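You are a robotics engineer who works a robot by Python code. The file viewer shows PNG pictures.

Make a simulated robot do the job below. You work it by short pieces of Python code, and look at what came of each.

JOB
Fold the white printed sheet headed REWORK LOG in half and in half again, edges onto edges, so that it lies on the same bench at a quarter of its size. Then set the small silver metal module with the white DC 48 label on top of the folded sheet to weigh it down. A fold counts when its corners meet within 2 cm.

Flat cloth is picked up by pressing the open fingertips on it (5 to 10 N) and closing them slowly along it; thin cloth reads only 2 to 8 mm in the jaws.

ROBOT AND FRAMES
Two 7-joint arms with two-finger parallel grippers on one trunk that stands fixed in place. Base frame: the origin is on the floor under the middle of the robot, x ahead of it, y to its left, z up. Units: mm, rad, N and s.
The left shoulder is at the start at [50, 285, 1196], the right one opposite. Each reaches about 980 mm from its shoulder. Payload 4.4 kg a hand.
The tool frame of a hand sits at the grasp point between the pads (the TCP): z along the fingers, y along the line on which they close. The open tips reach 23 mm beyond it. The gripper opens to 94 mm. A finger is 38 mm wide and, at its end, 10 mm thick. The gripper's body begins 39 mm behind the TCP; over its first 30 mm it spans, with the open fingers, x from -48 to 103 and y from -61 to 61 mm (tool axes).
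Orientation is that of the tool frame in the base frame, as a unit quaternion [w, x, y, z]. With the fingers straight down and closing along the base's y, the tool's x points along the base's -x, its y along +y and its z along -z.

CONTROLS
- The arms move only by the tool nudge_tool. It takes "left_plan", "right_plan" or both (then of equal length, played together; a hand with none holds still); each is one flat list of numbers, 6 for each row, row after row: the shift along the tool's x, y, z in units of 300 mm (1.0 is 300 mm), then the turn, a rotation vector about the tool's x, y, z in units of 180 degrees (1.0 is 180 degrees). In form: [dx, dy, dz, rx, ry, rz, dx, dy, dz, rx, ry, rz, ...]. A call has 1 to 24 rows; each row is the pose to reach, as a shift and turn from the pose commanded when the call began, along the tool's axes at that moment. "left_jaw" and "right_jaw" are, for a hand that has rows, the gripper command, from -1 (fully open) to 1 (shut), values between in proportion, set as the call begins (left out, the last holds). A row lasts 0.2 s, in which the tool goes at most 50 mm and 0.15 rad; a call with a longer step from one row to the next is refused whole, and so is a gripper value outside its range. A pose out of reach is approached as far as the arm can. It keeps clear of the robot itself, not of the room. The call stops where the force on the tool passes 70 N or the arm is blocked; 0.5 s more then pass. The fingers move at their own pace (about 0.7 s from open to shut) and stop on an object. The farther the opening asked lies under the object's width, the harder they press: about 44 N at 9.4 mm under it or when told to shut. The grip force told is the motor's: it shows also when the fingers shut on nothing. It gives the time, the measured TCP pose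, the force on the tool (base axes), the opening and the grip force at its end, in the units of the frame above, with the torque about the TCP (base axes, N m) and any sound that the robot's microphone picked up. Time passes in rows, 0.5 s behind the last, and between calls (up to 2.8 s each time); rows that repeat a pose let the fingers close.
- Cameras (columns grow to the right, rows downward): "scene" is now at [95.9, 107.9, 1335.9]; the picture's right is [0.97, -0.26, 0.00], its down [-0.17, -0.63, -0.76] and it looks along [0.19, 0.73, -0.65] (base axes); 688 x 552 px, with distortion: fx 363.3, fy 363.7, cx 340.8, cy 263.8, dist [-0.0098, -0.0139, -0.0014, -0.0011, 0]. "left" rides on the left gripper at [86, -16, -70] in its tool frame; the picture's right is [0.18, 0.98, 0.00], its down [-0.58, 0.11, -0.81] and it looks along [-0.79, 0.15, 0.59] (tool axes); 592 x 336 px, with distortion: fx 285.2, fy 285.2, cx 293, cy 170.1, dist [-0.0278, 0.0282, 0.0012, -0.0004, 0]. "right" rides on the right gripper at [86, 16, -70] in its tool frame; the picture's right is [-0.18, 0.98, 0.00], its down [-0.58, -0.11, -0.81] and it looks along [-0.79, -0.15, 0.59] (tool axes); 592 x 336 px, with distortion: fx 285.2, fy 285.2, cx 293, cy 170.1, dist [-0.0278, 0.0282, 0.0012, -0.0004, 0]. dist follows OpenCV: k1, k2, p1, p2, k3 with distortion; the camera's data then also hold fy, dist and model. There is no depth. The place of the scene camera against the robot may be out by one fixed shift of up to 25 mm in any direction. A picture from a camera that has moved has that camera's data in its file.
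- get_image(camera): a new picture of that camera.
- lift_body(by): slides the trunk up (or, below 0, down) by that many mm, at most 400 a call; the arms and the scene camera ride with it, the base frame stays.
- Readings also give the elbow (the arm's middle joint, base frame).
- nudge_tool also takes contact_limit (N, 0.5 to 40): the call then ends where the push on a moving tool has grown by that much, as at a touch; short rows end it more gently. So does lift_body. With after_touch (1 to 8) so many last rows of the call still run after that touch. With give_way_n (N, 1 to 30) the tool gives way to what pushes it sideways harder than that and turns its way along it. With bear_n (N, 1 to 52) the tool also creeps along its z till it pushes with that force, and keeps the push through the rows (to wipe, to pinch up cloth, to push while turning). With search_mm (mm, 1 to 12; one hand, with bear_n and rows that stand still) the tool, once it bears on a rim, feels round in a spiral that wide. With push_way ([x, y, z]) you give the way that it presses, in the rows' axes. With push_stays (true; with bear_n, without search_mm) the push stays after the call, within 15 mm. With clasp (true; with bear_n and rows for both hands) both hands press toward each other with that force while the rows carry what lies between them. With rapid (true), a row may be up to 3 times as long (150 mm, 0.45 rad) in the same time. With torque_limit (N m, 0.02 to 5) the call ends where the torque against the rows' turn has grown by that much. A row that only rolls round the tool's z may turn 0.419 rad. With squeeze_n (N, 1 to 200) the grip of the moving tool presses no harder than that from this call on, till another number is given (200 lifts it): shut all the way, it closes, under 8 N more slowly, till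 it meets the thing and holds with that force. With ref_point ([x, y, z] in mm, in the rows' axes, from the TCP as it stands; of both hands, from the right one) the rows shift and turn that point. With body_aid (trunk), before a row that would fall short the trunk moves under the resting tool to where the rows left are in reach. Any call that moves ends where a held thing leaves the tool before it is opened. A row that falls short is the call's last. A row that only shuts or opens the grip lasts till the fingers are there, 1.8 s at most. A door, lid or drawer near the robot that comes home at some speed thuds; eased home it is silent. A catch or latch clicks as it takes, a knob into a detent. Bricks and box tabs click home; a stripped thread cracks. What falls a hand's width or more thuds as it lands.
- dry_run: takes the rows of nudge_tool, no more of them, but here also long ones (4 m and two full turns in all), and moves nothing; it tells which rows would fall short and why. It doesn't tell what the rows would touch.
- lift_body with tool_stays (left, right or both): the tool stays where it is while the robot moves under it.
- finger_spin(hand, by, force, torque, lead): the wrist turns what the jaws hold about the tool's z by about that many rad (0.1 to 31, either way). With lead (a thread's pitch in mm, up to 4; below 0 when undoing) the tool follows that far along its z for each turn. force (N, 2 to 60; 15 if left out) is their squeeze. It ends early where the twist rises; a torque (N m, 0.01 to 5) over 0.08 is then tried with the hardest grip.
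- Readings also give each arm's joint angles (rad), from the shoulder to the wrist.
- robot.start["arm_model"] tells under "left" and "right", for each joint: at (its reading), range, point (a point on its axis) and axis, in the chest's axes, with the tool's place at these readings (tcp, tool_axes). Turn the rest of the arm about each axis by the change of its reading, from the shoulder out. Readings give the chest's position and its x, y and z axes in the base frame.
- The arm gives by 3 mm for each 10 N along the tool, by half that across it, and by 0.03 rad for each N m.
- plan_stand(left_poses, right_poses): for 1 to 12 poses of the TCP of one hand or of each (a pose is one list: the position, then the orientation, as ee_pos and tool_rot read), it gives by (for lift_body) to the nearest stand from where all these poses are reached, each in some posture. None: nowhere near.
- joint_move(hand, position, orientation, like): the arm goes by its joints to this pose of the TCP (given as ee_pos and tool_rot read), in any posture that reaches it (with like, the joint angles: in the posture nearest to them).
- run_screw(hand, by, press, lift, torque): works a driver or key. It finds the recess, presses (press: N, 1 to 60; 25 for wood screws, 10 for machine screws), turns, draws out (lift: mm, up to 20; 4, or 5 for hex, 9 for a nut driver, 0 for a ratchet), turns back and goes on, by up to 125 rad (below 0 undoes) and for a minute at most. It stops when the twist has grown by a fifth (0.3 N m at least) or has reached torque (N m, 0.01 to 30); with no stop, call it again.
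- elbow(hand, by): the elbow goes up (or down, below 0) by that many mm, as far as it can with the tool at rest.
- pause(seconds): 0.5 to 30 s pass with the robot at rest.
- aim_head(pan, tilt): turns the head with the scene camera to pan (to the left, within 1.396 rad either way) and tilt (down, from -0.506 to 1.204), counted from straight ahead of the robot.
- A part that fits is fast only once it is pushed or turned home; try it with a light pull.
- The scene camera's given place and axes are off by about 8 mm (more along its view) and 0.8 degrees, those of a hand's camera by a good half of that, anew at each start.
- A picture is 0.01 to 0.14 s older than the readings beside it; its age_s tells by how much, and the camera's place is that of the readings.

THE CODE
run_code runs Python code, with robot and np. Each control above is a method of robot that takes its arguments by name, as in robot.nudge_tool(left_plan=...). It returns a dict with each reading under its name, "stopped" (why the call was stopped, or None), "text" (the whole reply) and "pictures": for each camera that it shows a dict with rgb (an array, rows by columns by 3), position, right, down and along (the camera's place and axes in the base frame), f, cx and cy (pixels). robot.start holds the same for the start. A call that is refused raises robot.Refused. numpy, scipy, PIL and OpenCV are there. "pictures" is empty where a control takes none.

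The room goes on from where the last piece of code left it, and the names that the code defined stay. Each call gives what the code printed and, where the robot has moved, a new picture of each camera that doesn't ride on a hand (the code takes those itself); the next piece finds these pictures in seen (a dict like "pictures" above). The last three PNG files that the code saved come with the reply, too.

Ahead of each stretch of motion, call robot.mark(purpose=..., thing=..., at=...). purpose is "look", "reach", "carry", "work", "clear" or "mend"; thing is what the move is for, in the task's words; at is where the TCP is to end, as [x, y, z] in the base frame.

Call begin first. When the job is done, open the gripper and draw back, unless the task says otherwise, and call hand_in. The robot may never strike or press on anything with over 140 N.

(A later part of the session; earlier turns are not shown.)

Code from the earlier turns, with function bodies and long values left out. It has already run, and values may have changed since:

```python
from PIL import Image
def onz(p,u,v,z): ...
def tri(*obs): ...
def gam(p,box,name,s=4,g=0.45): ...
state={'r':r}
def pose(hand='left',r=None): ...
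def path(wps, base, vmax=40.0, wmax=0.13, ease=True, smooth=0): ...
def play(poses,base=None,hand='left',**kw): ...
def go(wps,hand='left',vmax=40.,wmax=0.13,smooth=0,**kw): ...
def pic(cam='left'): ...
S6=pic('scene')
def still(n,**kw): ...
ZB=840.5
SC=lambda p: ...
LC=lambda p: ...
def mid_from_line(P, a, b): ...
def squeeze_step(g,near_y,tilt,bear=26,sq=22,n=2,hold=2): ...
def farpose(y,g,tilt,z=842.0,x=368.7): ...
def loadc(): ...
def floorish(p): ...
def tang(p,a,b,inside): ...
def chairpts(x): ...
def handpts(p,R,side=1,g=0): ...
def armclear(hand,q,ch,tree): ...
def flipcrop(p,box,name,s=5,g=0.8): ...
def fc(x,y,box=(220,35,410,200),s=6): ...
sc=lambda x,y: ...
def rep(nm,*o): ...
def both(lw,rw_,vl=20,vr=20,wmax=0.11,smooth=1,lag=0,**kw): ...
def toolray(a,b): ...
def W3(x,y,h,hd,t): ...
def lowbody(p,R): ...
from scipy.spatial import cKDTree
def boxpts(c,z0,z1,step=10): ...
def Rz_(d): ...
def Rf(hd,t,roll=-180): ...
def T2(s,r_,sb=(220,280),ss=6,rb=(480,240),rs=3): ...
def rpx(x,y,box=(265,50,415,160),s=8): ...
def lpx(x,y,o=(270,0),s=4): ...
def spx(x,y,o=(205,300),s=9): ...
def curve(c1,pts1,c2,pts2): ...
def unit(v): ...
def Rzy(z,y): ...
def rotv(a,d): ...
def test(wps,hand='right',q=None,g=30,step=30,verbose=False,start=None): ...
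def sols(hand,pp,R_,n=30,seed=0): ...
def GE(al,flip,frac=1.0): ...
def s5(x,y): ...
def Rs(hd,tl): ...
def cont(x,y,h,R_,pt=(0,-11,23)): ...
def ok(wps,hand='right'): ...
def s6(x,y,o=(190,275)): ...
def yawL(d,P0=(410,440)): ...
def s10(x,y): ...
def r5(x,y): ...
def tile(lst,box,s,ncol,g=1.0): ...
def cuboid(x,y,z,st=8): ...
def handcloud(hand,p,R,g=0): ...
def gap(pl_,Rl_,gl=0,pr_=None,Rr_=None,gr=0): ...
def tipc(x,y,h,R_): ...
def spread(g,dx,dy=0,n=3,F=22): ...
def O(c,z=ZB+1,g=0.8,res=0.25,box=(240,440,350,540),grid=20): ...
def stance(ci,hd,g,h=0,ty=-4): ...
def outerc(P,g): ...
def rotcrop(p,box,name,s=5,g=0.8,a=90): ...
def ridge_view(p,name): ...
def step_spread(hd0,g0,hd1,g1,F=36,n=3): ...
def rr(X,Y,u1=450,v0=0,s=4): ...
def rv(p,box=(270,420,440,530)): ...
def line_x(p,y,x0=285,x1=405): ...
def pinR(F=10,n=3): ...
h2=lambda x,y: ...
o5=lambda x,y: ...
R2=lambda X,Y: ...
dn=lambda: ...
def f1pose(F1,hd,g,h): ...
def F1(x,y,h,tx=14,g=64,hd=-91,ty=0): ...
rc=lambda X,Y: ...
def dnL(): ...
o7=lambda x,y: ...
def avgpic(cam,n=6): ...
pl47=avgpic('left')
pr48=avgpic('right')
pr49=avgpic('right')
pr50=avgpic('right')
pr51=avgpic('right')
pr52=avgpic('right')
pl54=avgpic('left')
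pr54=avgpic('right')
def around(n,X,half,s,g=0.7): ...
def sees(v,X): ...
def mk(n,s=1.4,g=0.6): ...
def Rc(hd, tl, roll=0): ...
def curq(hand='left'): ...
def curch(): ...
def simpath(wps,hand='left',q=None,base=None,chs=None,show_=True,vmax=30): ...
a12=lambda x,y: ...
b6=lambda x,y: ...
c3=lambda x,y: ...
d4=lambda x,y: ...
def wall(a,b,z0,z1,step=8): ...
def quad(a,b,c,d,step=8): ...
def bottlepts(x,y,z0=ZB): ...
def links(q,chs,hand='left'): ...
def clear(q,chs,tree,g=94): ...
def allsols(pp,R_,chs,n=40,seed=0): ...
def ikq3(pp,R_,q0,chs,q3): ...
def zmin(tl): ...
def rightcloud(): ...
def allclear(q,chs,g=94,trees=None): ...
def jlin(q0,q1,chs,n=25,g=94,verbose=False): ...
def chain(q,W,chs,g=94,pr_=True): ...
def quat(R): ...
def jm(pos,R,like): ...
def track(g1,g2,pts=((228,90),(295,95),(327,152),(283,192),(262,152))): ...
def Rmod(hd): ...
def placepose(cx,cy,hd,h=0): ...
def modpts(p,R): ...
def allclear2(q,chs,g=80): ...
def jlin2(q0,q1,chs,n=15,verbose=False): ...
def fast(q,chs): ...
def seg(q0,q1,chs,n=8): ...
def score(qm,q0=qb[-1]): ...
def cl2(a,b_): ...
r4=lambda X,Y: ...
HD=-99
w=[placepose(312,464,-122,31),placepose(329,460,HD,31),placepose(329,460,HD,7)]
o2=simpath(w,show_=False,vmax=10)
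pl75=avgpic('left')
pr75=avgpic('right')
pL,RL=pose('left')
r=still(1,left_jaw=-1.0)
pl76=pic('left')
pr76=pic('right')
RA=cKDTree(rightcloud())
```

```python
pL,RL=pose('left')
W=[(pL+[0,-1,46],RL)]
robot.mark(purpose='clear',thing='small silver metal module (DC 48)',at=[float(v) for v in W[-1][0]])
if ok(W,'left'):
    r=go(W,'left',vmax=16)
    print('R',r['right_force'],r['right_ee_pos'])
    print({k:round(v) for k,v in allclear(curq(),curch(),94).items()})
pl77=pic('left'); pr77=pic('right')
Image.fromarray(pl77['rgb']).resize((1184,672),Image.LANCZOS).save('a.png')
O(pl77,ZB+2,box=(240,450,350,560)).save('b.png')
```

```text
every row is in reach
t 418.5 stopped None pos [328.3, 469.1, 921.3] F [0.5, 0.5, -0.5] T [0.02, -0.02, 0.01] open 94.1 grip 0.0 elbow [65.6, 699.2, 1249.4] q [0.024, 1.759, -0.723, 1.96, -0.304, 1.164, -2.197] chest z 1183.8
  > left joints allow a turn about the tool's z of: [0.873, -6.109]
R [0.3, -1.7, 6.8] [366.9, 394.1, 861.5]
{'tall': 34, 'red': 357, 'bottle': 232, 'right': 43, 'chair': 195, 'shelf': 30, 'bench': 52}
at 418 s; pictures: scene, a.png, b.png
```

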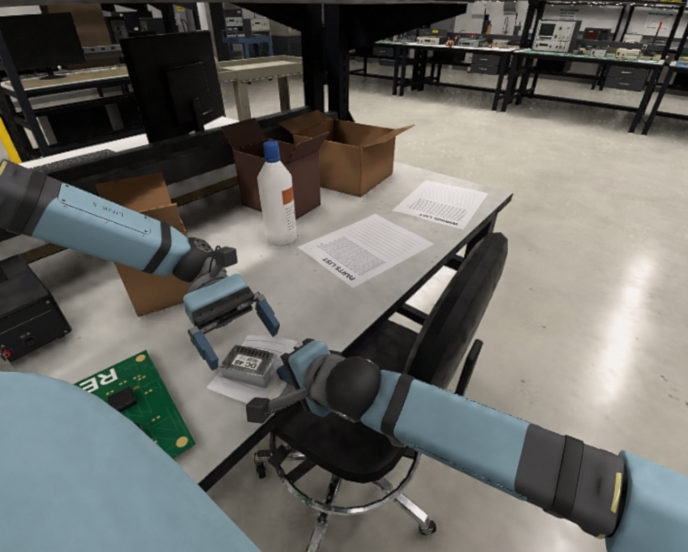

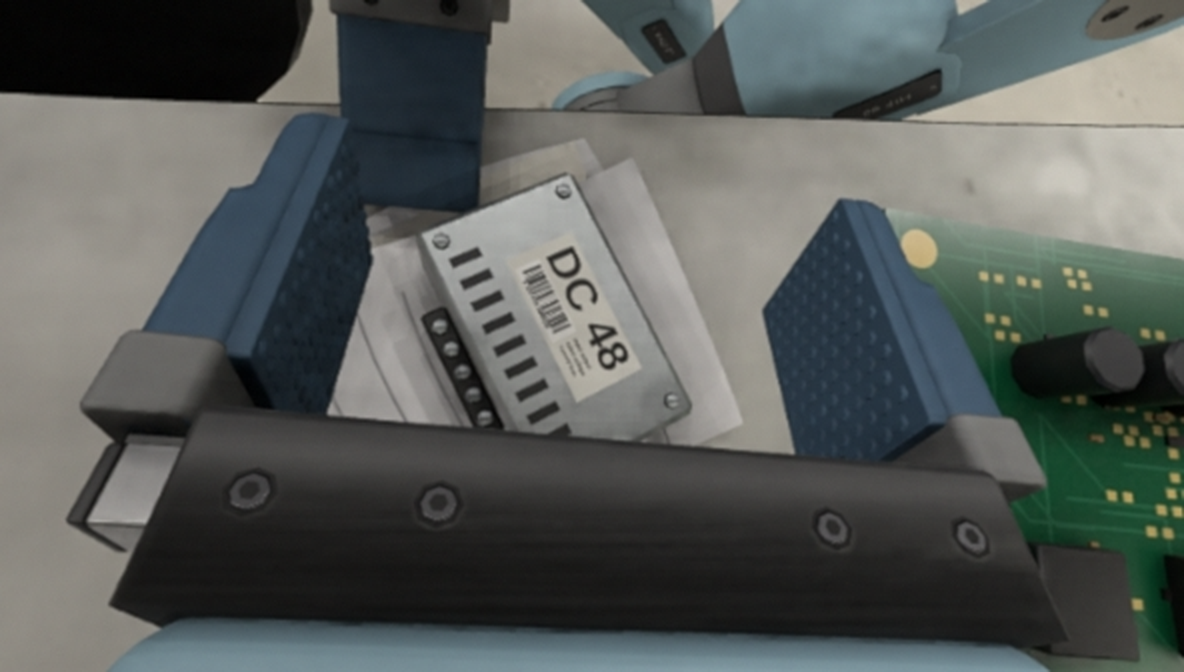

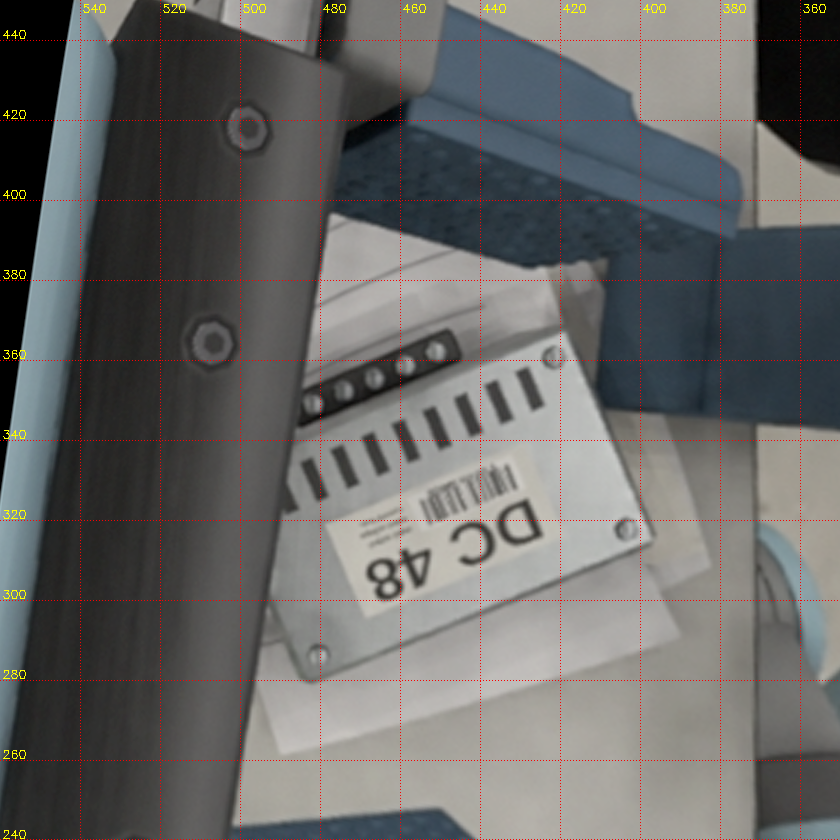

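```python
pR,RR=pose('right')
W=[(pR+[0,0,13],RR),(pR+[0,-12,26],RR),(pR+[-5,-55,50],RR)]
robot.mark(purpose='clear',thing='folded REWORK LOG sheet',at=[float(v) for v in W[-1][0]])
if ok(W,'right'):
    r=go(W,'right',vmax=12,smooth=1)
pl78=avgpic('left',6); pr78=avgpic('right',6); ps78=avgpic('scene',6)
Image.fromarray(np.asarray(pl78['rgb']).astype('u1')).resize((1184,672),Image.LANCZOS).save('a.png')
Image.fromarray(np.asarray(pr78['rgb']).astype('u1')).resize((1184,672),Image.LANCZOS).save('b.png')
O(pr78,ZB+2,box=(240,450,350,560)).save('c.png')
```

```text
every row is in reach
t 420.5 stopped None pos [361.7, 340.9, 908.4] F [0.2, -0.4, -0.1] T [-0.01, 0.0, -0.02] open 0.0 grip 33.6 elbow [421.0, -187.8, 1007.9] q [1.136, -0.187, -1.677, 1.588, -2.473, 0.646, -0.991] chest z 1183.8
  > right joints allow a turn about the tool's z of: [1.571, -2.967]
at 420 s; pictures: scene, a.png, b.png, c.png
```

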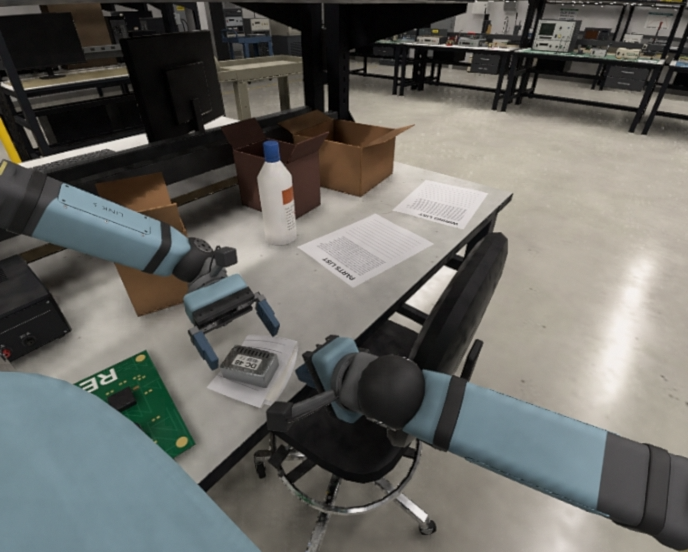

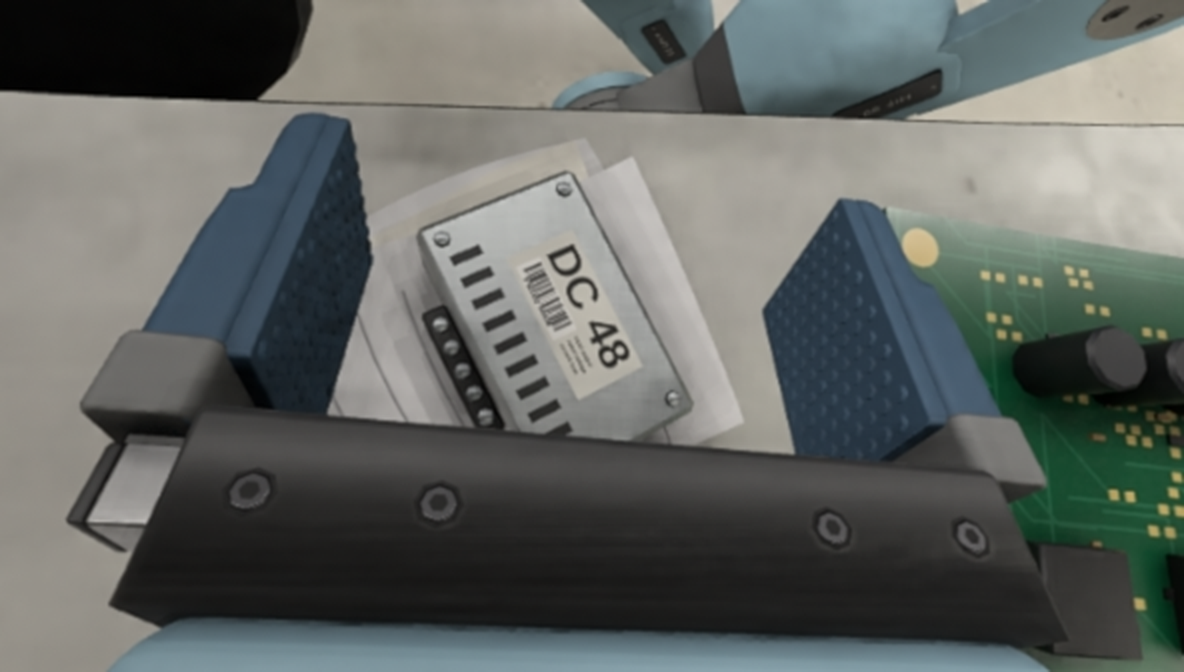

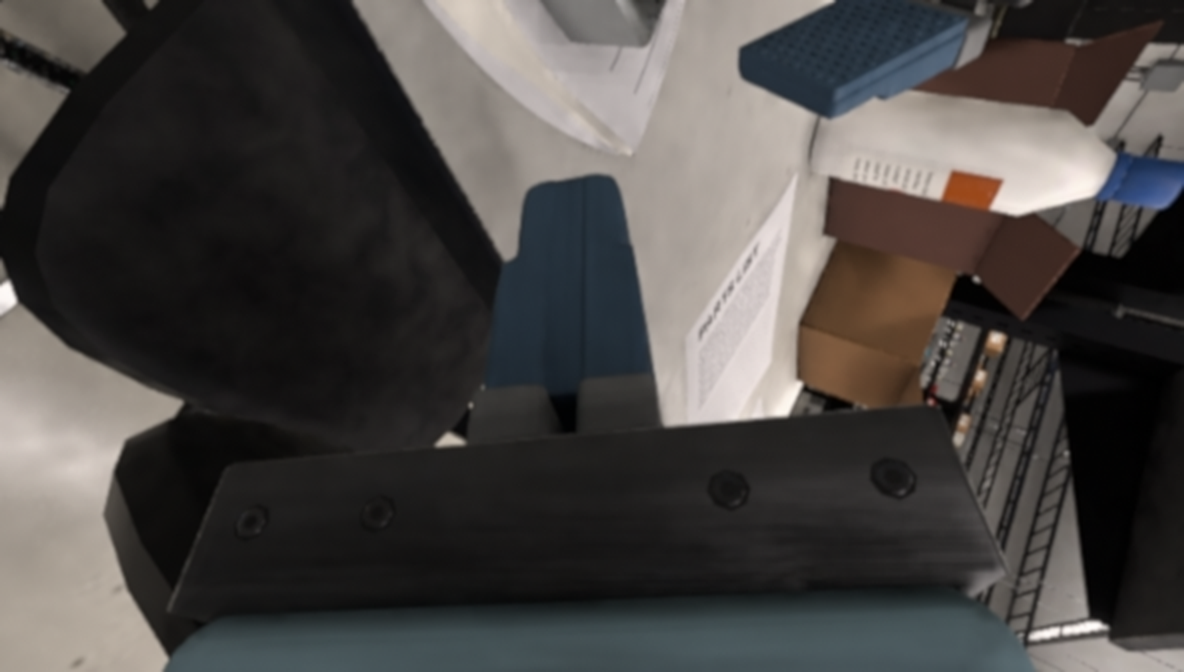

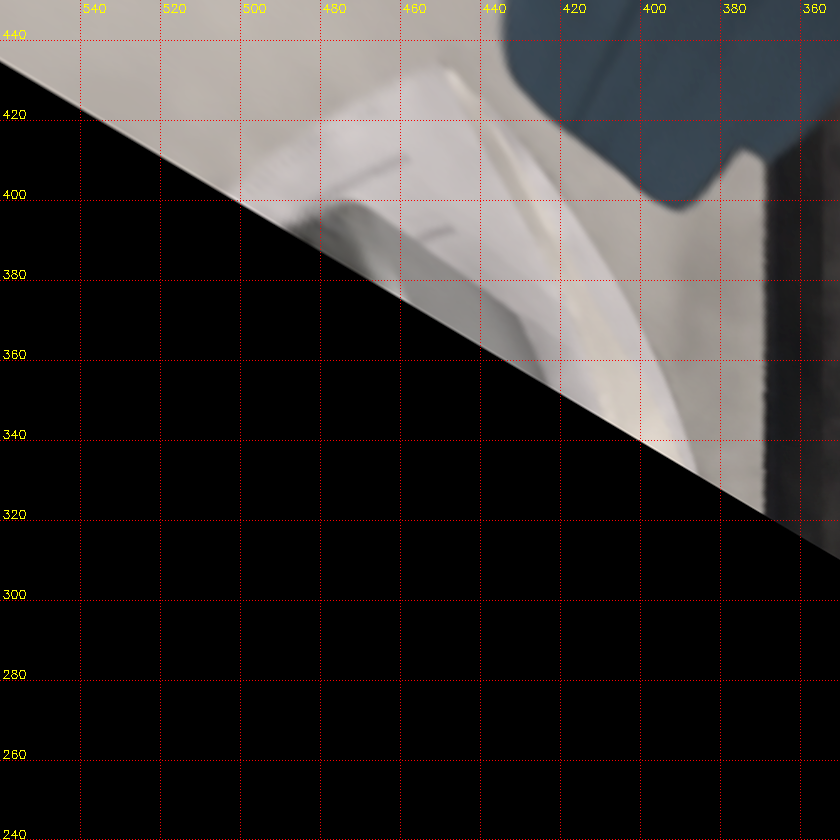

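```python
def crop(p,box,s=8,g=1.0,lo=None,hi=None):
    a=np.asarray(p['rgb']).astype(float); x0,y0,x1,y1=box; c=a[y0:y1,x0:x1]
    if lo is not None: c=np.clip((c-lo)/(hi-lo),0,1)*255
    return Image.fromarray(c.astype('u1')).resize(((x1-x0)*s,(y1-y0)*s),Image.BICUBIC)
pl79=avgpic('left',12); ps79=avgpic('scene',12)
crop(pl79,(240,55,350,125),10,lo=90,hi=220).save('a.png')
crop(ps79,(195,325,315,420),9,lo=100,hi=230).save('b.png')
O(pl79,ZB+2,box=(280,380,360,440),res=0.1,grid=10).save('c.png')
print(pl79['position'],ps79['position'])
```

```text
[ 351.8  495.7 1027. ] [ 156.7   75.1 1334.6]
at 420 s; pictures: a.png, b.png, c.png
```

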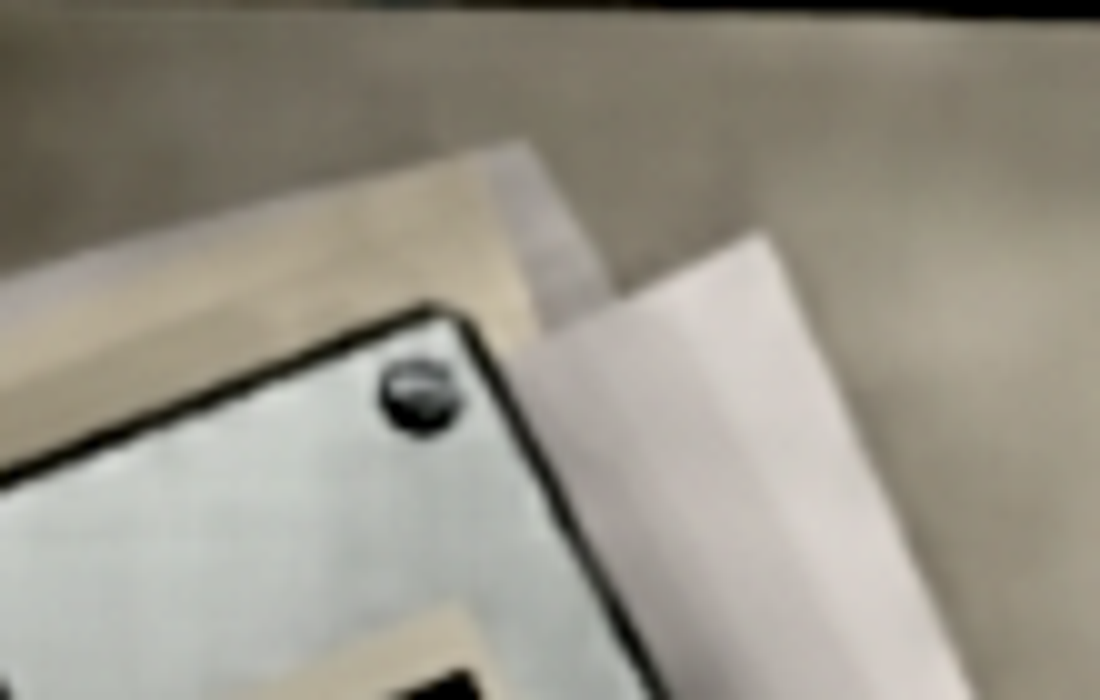

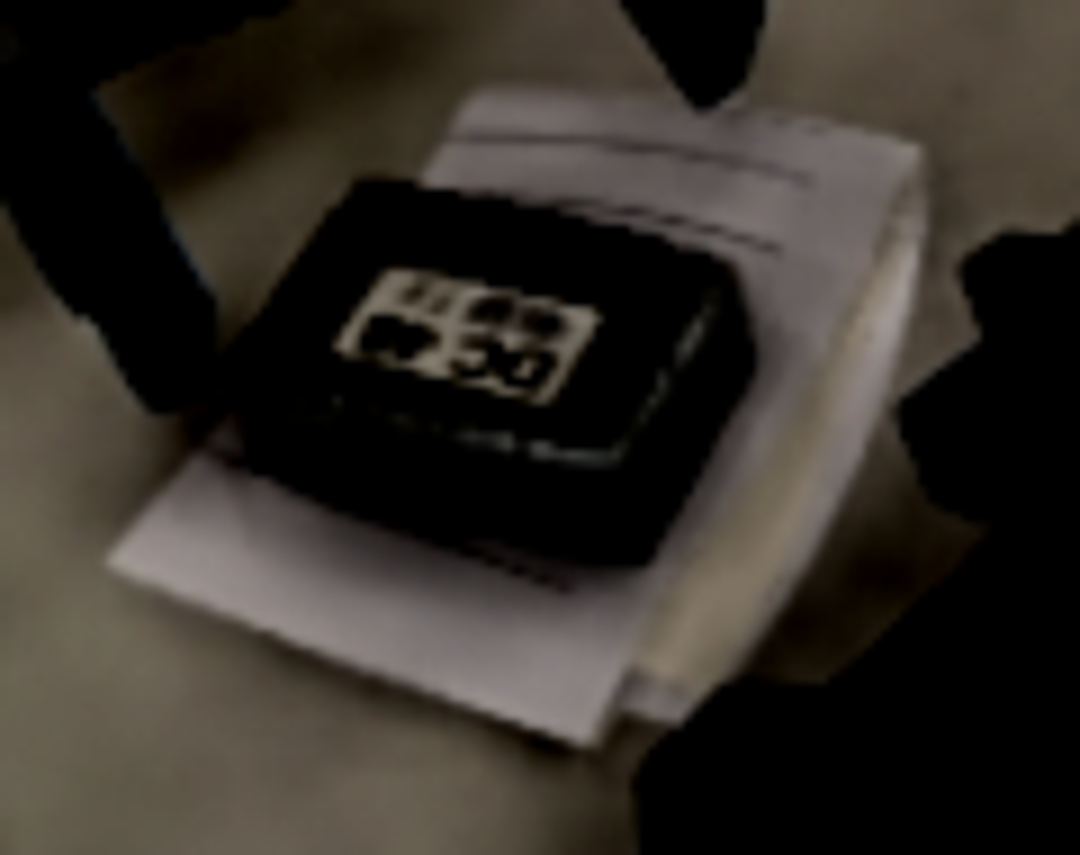

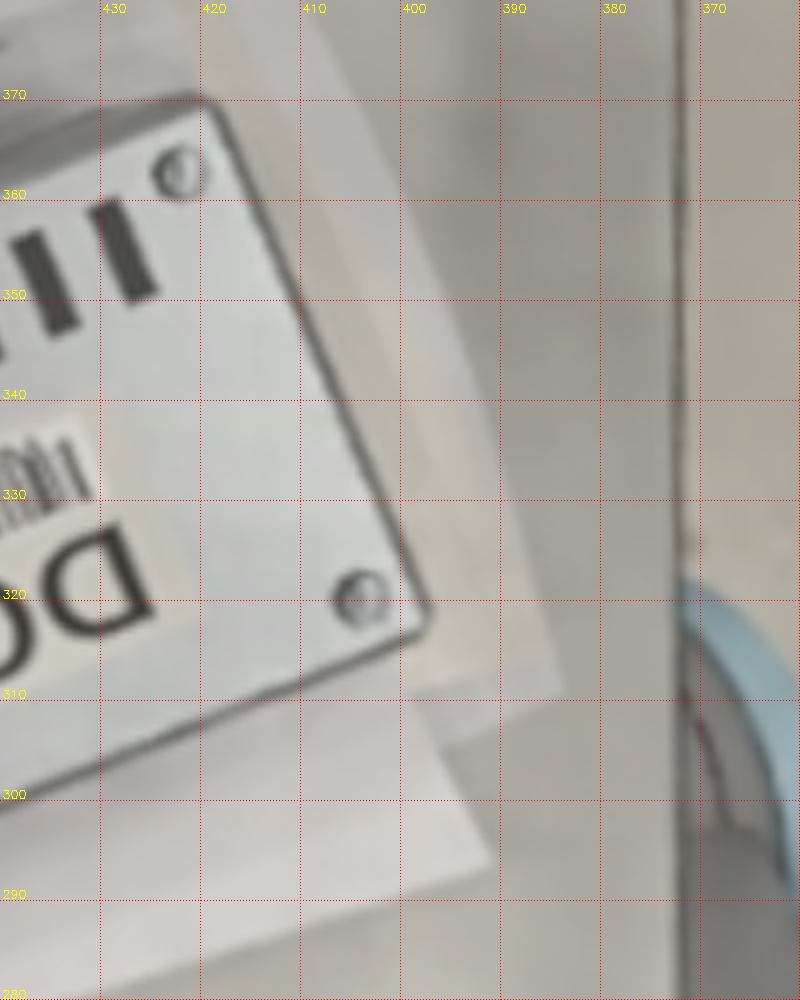

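```python
crop(pl76,(260,10,370,80),10,lo=90,hi=220).save('a.png')
crop(pr76,(140,0,250,70),10,lo=90,hi=220).save('b.png')
```

```text
at 420 s; pictures: a.png, b.png
```

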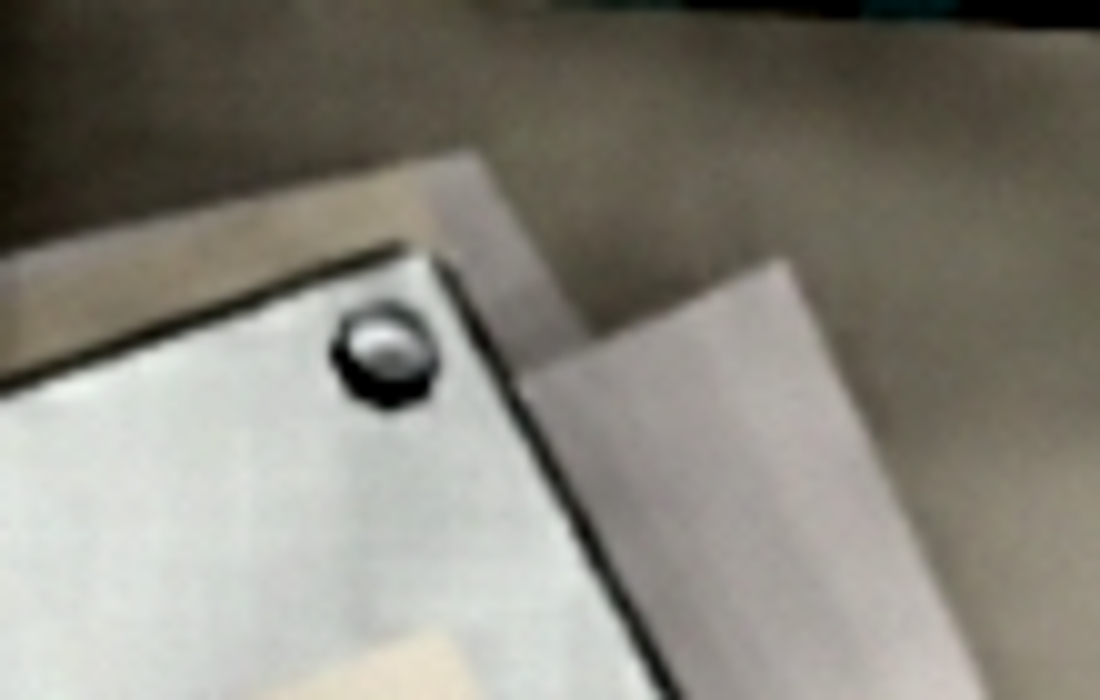

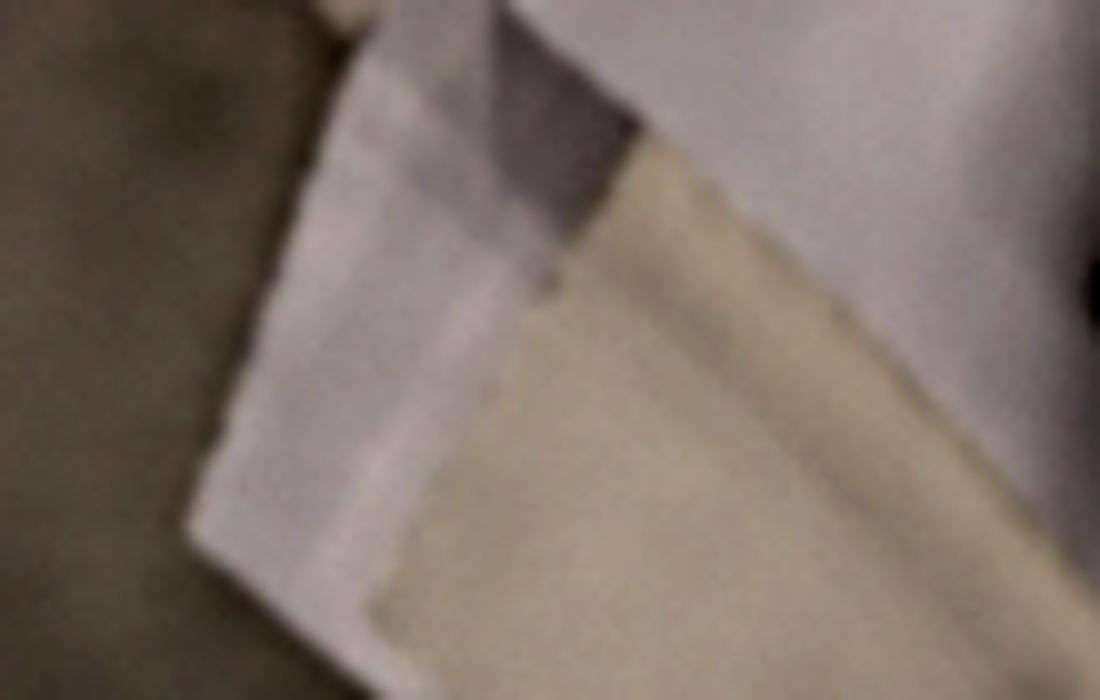

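```python
np.set_printoptions(precision=1,suppress=True)
L79,L76,S79=LC(pl79),LC(pl76),SC(ps79)
print('A L/L',tri((L79,315.9,77.5),(L76,338.0,35.2)))
print('A L/S',tri((L79,315.9,77.5),(S79,260.6,408.1)))
print('Bp L/L',tri((L79,292.1,68.3),(L76,307.0,24.3)))
print('Bt L/L',tri((L79,287.9,70.0),(L76,301.0,26.5)))
print('Bp L/R',tri((L76,307.0,24.3),(pr76,157.8,52.8)))
print('Bt L/R',tri((L76,301.0,26.5),(pr76,176.0,61.3)))
for z in (841,843,846,849,852,855):
    print(z,'A',onz(L79,315.9,77.5,z),onz(S79,260.6,408.1,z),'Bp',onz(L79,292.1,68.3,z),'Bt',onz(L79,287.9,70.0,z))
print('ridge',tri((L79,743/2-.5,423/2-.5),(S79,206.2,386.9)))
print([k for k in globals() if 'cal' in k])
```

```text
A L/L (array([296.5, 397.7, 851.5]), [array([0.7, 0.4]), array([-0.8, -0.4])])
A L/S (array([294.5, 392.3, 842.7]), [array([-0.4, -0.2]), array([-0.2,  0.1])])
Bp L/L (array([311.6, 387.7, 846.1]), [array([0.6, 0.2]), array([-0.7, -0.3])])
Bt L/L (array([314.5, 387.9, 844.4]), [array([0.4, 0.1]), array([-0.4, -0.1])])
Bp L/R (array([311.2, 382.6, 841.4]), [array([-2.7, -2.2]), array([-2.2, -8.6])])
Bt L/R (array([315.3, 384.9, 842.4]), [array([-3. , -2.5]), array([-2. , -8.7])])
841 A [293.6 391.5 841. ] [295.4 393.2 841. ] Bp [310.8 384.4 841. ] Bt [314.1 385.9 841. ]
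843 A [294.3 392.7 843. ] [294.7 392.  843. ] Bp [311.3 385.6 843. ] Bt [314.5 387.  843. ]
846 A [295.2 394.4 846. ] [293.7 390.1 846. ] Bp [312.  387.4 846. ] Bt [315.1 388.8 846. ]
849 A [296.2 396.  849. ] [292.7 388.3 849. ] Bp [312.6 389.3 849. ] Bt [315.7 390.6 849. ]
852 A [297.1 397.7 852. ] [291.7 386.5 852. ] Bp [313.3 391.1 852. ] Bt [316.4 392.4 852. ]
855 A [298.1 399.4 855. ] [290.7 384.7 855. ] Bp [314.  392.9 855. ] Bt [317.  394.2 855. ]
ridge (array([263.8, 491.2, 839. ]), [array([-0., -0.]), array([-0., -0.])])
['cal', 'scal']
at 420 s; pictures: none, as the robot has not moved
```

```python
import linecache
ks=[k for k in linecache.cache if not k.startswith('/')]
print(len(ks),ks[:3],ks[-3:])
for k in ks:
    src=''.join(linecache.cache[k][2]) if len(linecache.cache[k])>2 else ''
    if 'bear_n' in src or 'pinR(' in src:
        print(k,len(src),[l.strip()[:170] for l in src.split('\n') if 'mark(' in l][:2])
```

```text
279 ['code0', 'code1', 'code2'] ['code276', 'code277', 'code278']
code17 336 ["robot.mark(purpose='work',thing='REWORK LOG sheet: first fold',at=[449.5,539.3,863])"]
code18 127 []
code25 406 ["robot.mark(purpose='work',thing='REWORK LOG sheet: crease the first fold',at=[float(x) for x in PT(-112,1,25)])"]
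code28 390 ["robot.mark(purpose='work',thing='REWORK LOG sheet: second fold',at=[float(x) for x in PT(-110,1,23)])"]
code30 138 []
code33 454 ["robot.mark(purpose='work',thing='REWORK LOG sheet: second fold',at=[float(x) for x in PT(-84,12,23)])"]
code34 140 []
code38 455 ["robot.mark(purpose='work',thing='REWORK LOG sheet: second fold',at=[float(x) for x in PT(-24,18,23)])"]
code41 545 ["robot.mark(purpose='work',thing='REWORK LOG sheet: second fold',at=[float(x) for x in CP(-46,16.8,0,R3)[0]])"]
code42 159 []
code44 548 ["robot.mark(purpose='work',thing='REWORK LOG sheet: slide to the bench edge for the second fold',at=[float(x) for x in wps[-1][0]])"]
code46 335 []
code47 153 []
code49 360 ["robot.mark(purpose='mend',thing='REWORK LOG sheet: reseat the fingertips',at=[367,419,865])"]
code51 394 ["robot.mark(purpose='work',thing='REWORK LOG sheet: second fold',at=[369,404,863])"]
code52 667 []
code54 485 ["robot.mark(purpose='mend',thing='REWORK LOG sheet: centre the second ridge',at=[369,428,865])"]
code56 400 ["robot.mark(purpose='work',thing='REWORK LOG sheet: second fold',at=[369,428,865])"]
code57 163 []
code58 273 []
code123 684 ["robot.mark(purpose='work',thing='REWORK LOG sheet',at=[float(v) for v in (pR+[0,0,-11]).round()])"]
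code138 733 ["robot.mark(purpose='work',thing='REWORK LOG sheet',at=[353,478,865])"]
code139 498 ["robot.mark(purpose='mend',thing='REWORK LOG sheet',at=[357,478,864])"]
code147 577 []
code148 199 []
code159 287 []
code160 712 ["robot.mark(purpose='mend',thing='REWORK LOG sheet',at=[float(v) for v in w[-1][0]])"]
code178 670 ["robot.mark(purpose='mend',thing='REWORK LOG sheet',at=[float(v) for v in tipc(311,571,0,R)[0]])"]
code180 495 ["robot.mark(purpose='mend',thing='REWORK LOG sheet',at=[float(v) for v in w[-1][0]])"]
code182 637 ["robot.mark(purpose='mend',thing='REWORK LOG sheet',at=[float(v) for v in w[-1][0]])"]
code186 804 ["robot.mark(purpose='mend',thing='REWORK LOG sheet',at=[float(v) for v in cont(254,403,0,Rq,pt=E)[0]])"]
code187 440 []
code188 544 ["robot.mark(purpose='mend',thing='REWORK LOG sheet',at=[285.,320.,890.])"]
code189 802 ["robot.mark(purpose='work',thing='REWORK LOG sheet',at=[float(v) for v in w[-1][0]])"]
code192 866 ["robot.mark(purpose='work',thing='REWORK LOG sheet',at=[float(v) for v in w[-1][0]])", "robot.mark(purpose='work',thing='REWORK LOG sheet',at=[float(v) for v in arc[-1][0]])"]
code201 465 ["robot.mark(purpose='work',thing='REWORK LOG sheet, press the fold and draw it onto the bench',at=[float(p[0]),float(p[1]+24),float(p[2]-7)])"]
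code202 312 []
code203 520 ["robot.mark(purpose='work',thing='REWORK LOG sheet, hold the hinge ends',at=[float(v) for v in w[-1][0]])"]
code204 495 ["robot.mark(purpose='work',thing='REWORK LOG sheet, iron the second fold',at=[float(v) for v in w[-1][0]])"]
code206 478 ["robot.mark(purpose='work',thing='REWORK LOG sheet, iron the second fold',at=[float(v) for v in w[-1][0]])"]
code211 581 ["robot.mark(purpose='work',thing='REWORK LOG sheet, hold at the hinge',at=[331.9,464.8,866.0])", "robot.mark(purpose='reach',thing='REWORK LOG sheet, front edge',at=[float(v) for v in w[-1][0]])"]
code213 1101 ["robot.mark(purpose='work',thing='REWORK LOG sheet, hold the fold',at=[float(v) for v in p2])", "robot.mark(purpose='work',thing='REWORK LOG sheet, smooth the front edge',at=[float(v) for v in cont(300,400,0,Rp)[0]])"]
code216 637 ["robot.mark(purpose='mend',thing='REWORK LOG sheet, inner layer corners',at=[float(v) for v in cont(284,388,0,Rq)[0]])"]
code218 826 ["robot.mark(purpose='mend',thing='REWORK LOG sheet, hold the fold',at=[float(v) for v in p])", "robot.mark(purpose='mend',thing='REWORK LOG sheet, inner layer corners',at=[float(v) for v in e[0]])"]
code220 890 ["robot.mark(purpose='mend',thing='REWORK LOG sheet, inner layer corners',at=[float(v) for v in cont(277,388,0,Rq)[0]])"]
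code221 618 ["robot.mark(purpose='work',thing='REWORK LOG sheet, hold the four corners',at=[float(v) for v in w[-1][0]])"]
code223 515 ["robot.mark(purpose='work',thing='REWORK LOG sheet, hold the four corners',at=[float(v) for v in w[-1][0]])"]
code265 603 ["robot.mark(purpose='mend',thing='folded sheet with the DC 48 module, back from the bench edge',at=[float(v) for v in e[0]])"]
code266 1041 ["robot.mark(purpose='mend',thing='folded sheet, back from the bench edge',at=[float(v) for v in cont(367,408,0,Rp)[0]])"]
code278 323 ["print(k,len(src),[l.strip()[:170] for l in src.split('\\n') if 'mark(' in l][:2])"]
at 420 s; pictures: none, as the robot has not moved
```

```python
ims=[O(p,ZB+2,box=(230,330,360,440),res=0.2,grid=10) for p in (pr48,pr49,pr50,pr51,pr52,pr54)]
w,h=ims[0].size; T=Image.new('RGB',(w*3,h*2))
for i,im in enumerate(ims): T.paste(im,((i%3)*w,(i//3)*h))
T.save('a.png')
O(S79,ZB+2,box=(240,450,350,570),res=0.22).save('b.png')
ims=[O(LC(p),ZB+3,box=(230,420,360,520),res=0.33) for p in (pl47,pl54)]
w,h=ims[0].size; T=Image.new('RGB',(w*2,h))
for i,im in enumerate(ims): T.paste(im,(i*w,0))
T.save('c.png'); print(pl54['tool'])
```

```text
(array([330.4, 464.8, 864.5]), array([[ 0.,  1., -0.],
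       [ 1., -0., -0.],
       [-0., -0., -1.]]))
at 420 s; pictures: a.png, b.png, c.png
```

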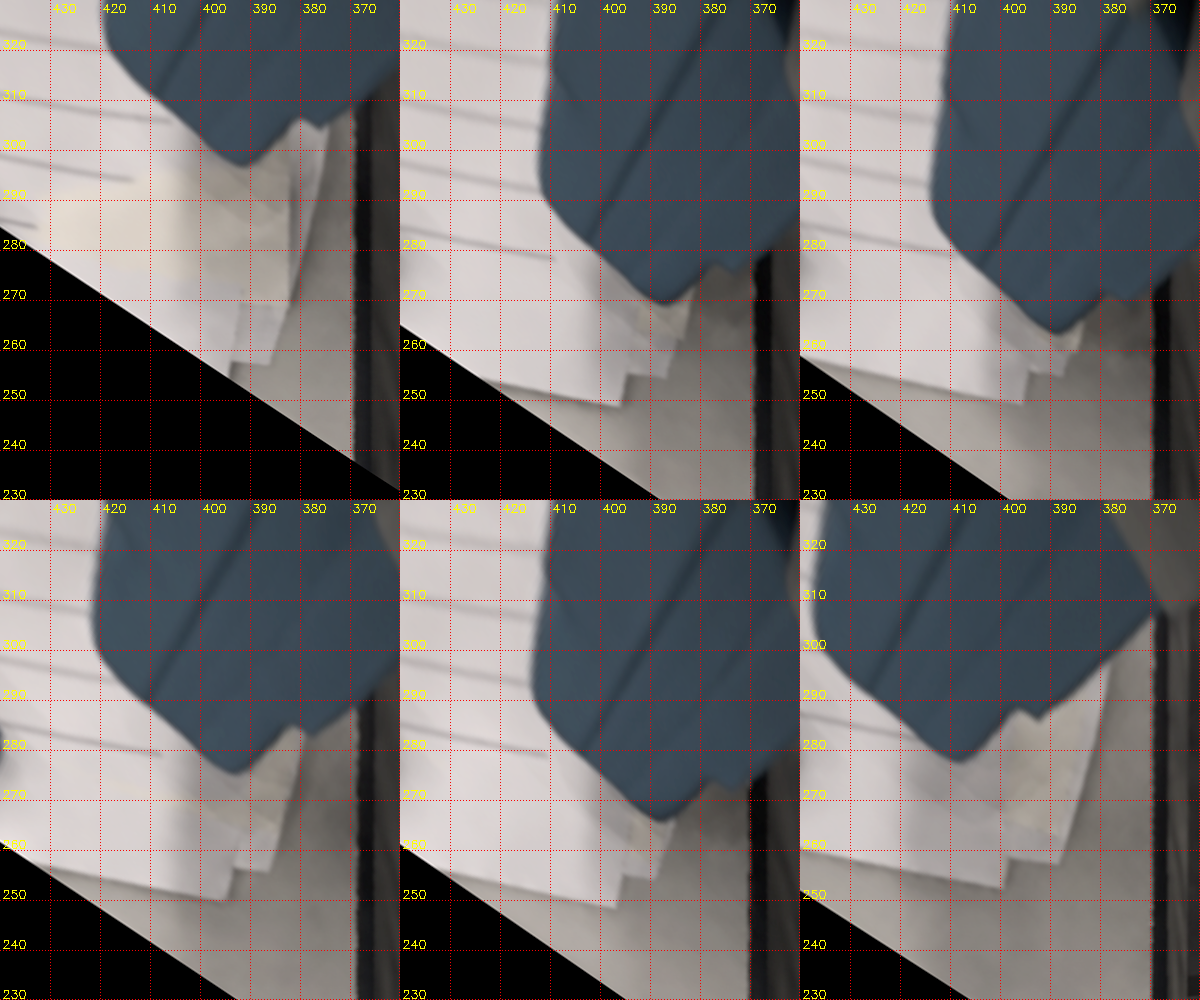

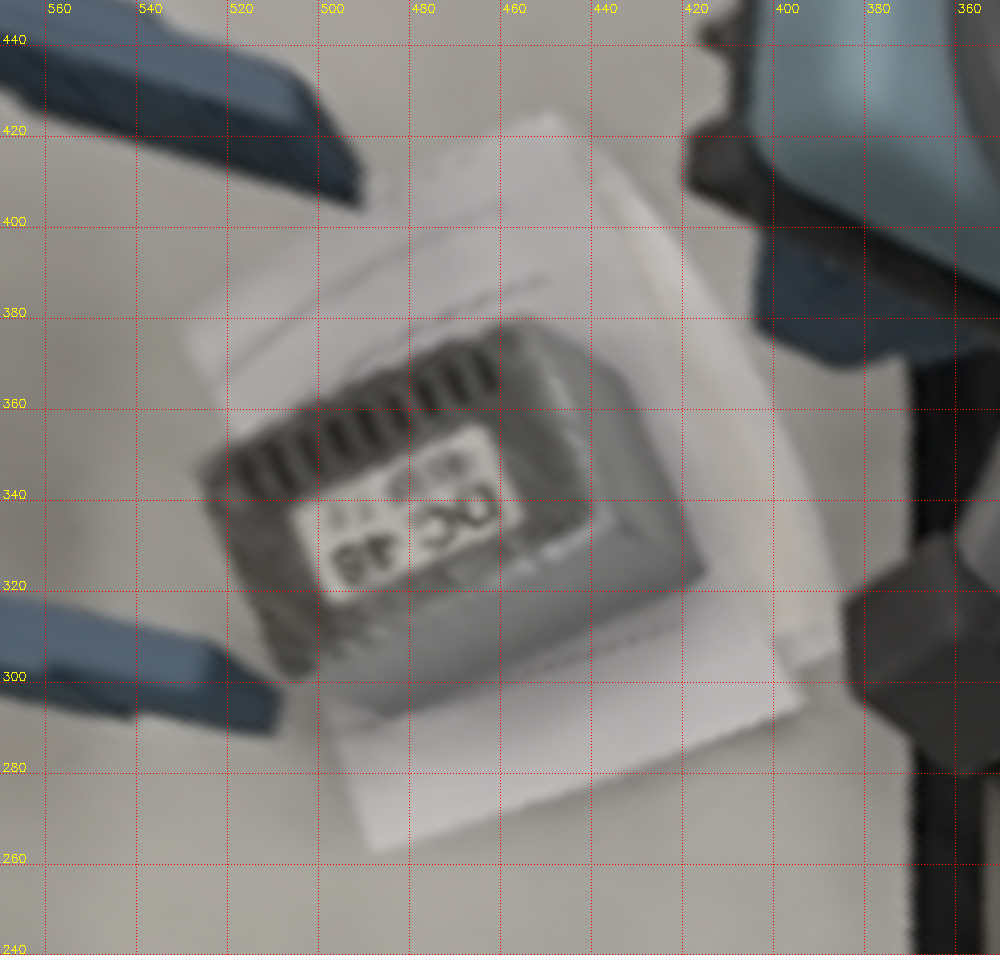

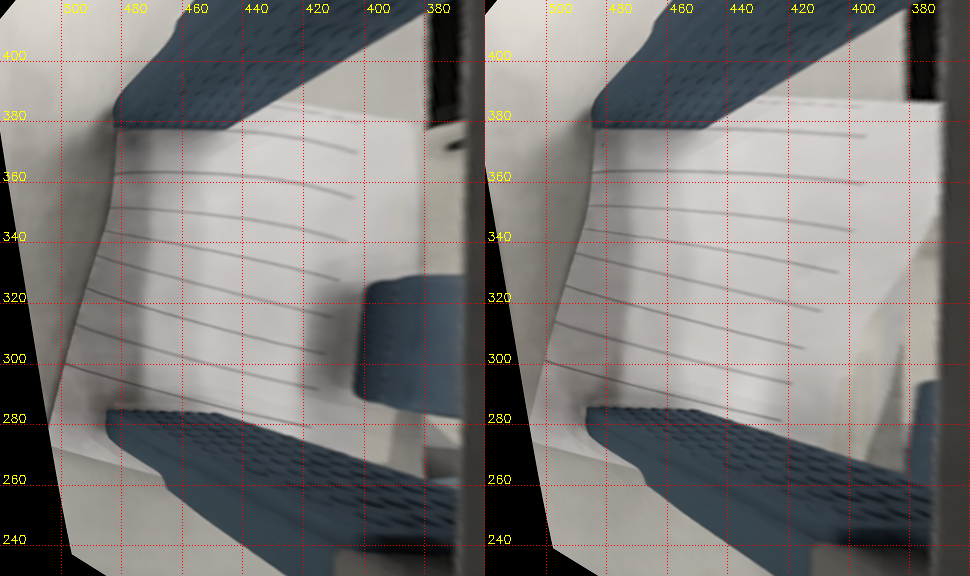

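```python
pr79=avgpic('right',12)
crop(pr79,(195,0,355,95),7,lo=110,hi=225).save('a.png')
O(pr76,ZB+1.5,box=(290,370,365,435),res=0.08,grid=10).save('b.png')
print(tri((pr79,632/2-.5,155/2-.5),(S79,195+920/9-.5,325+148/9-.5)))
```

```text
(array([421.3, 440.2, 850.6]), [array([ 1.5, -2.8]), array([1.3, 0.3])])
at 420 s; pictures: a.png, b.png
```

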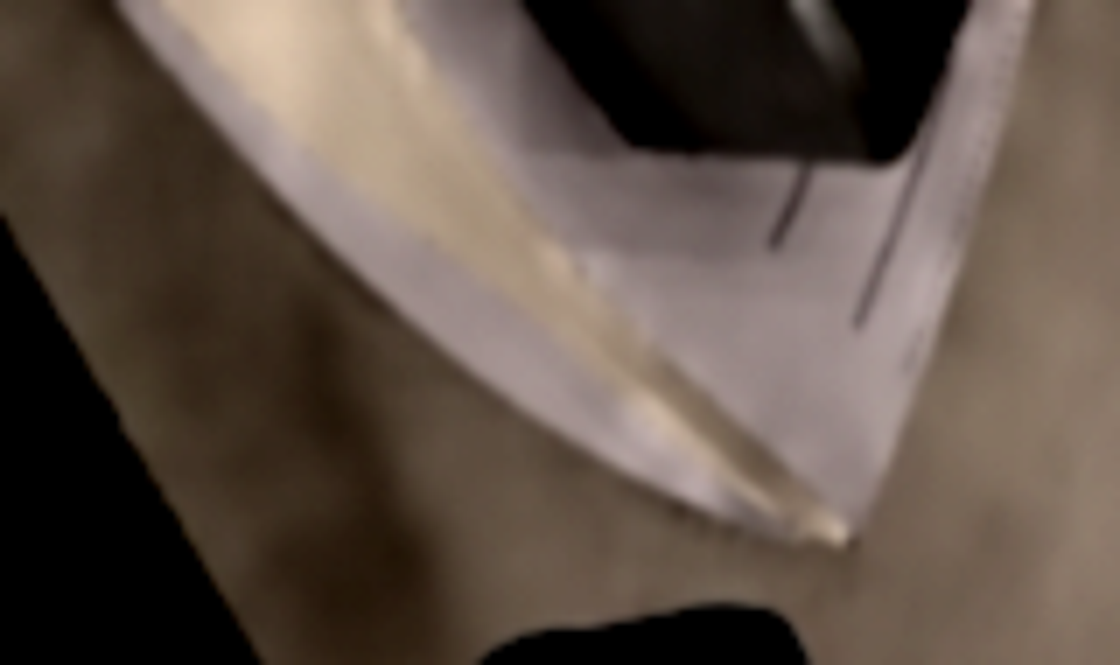

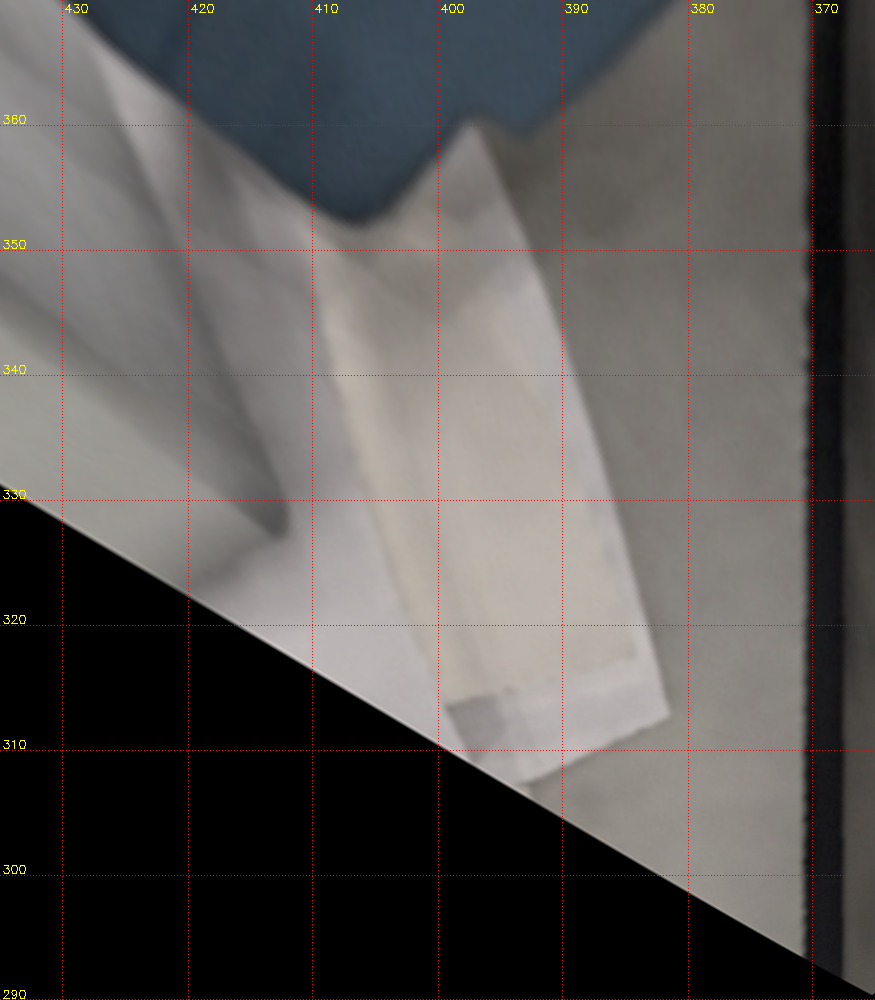

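```python
O(SC(S6),ZB,box=(200,620,350,720),res=0.5,grid=20).save('a.png')
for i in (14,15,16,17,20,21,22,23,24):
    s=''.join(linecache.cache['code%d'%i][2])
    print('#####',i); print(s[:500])
```

```text
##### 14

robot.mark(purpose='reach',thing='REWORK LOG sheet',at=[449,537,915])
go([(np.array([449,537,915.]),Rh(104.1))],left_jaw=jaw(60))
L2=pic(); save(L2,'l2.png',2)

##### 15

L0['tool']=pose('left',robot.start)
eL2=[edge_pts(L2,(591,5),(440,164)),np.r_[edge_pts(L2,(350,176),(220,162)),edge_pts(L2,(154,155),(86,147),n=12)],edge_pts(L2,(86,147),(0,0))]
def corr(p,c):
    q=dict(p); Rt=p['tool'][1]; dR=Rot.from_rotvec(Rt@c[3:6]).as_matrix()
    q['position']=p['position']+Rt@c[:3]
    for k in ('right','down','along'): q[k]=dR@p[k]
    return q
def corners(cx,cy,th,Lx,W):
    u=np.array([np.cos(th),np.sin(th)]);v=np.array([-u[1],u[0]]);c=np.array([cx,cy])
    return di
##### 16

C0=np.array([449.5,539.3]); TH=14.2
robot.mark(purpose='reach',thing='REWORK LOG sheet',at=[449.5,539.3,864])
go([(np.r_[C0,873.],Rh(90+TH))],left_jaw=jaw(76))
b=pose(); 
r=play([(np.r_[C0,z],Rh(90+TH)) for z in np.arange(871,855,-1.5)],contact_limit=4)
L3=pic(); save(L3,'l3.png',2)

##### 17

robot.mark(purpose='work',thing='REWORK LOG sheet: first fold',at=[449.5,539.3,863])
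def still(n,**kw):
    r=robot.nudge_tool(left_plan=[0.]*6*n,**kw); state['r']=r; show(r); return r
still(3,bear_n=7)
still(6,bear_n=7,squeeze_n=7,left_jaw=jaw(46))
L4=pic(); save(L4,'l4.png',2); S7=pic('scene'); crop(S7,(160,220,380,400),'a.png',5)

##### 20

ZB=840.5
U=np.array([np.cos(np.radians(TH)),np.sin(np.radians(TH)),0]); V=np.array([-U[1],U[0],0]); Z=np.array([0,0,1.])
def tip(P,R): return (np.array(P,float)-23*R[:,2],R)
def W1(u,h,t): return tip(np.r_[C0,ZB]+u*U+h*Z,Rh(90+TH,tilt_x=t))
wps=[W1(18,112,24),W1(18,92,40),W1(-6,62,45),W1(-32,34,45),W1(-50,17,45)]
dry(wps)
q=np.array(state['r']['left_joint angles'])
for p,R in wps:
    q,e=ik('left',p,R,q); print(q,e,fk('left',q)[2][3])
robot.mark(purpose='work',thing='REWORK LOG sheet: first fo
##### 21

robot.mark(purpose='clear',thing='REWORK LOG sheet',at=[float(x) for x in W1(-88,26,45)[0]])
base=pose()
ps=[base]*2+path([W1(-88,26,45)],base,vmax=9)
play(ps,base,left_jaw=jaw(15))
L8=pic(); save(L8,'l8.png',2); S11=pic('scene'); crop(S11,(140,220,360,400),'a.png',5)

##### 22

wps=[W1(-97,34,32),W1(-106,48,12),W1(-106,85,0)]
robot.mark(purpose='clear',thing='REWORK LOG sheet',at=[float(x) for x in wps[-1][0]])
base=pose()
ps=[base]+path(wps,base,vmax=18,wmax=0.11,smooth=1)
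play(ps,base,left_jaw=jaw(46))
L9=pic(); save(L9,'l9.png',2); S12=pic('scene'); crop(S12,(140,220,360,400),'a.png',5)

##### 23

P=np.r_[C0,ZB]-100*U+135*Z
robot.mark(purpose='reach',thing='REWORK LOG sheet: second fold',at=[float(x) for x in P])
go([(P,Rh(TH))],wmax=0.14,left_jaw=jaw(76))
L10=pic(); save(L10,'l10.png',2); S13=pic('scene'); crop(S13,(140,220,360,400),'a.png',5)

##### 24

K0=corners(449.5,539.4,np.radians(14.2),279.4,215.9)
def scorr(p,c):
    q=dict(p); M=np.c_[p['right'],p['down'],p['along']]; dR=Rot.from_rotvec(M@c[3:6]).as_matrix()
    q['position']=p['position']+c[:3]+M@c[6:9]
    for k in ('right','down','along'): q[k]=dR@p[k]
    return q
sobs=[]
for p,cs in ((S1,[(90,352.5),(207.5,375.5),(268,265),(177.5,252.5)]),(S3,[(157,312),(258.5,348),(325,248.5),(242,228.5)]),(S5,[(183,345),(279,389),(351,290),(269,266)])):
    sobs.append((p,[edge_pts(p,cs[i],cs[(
at 420 s; pictures: a.png
```

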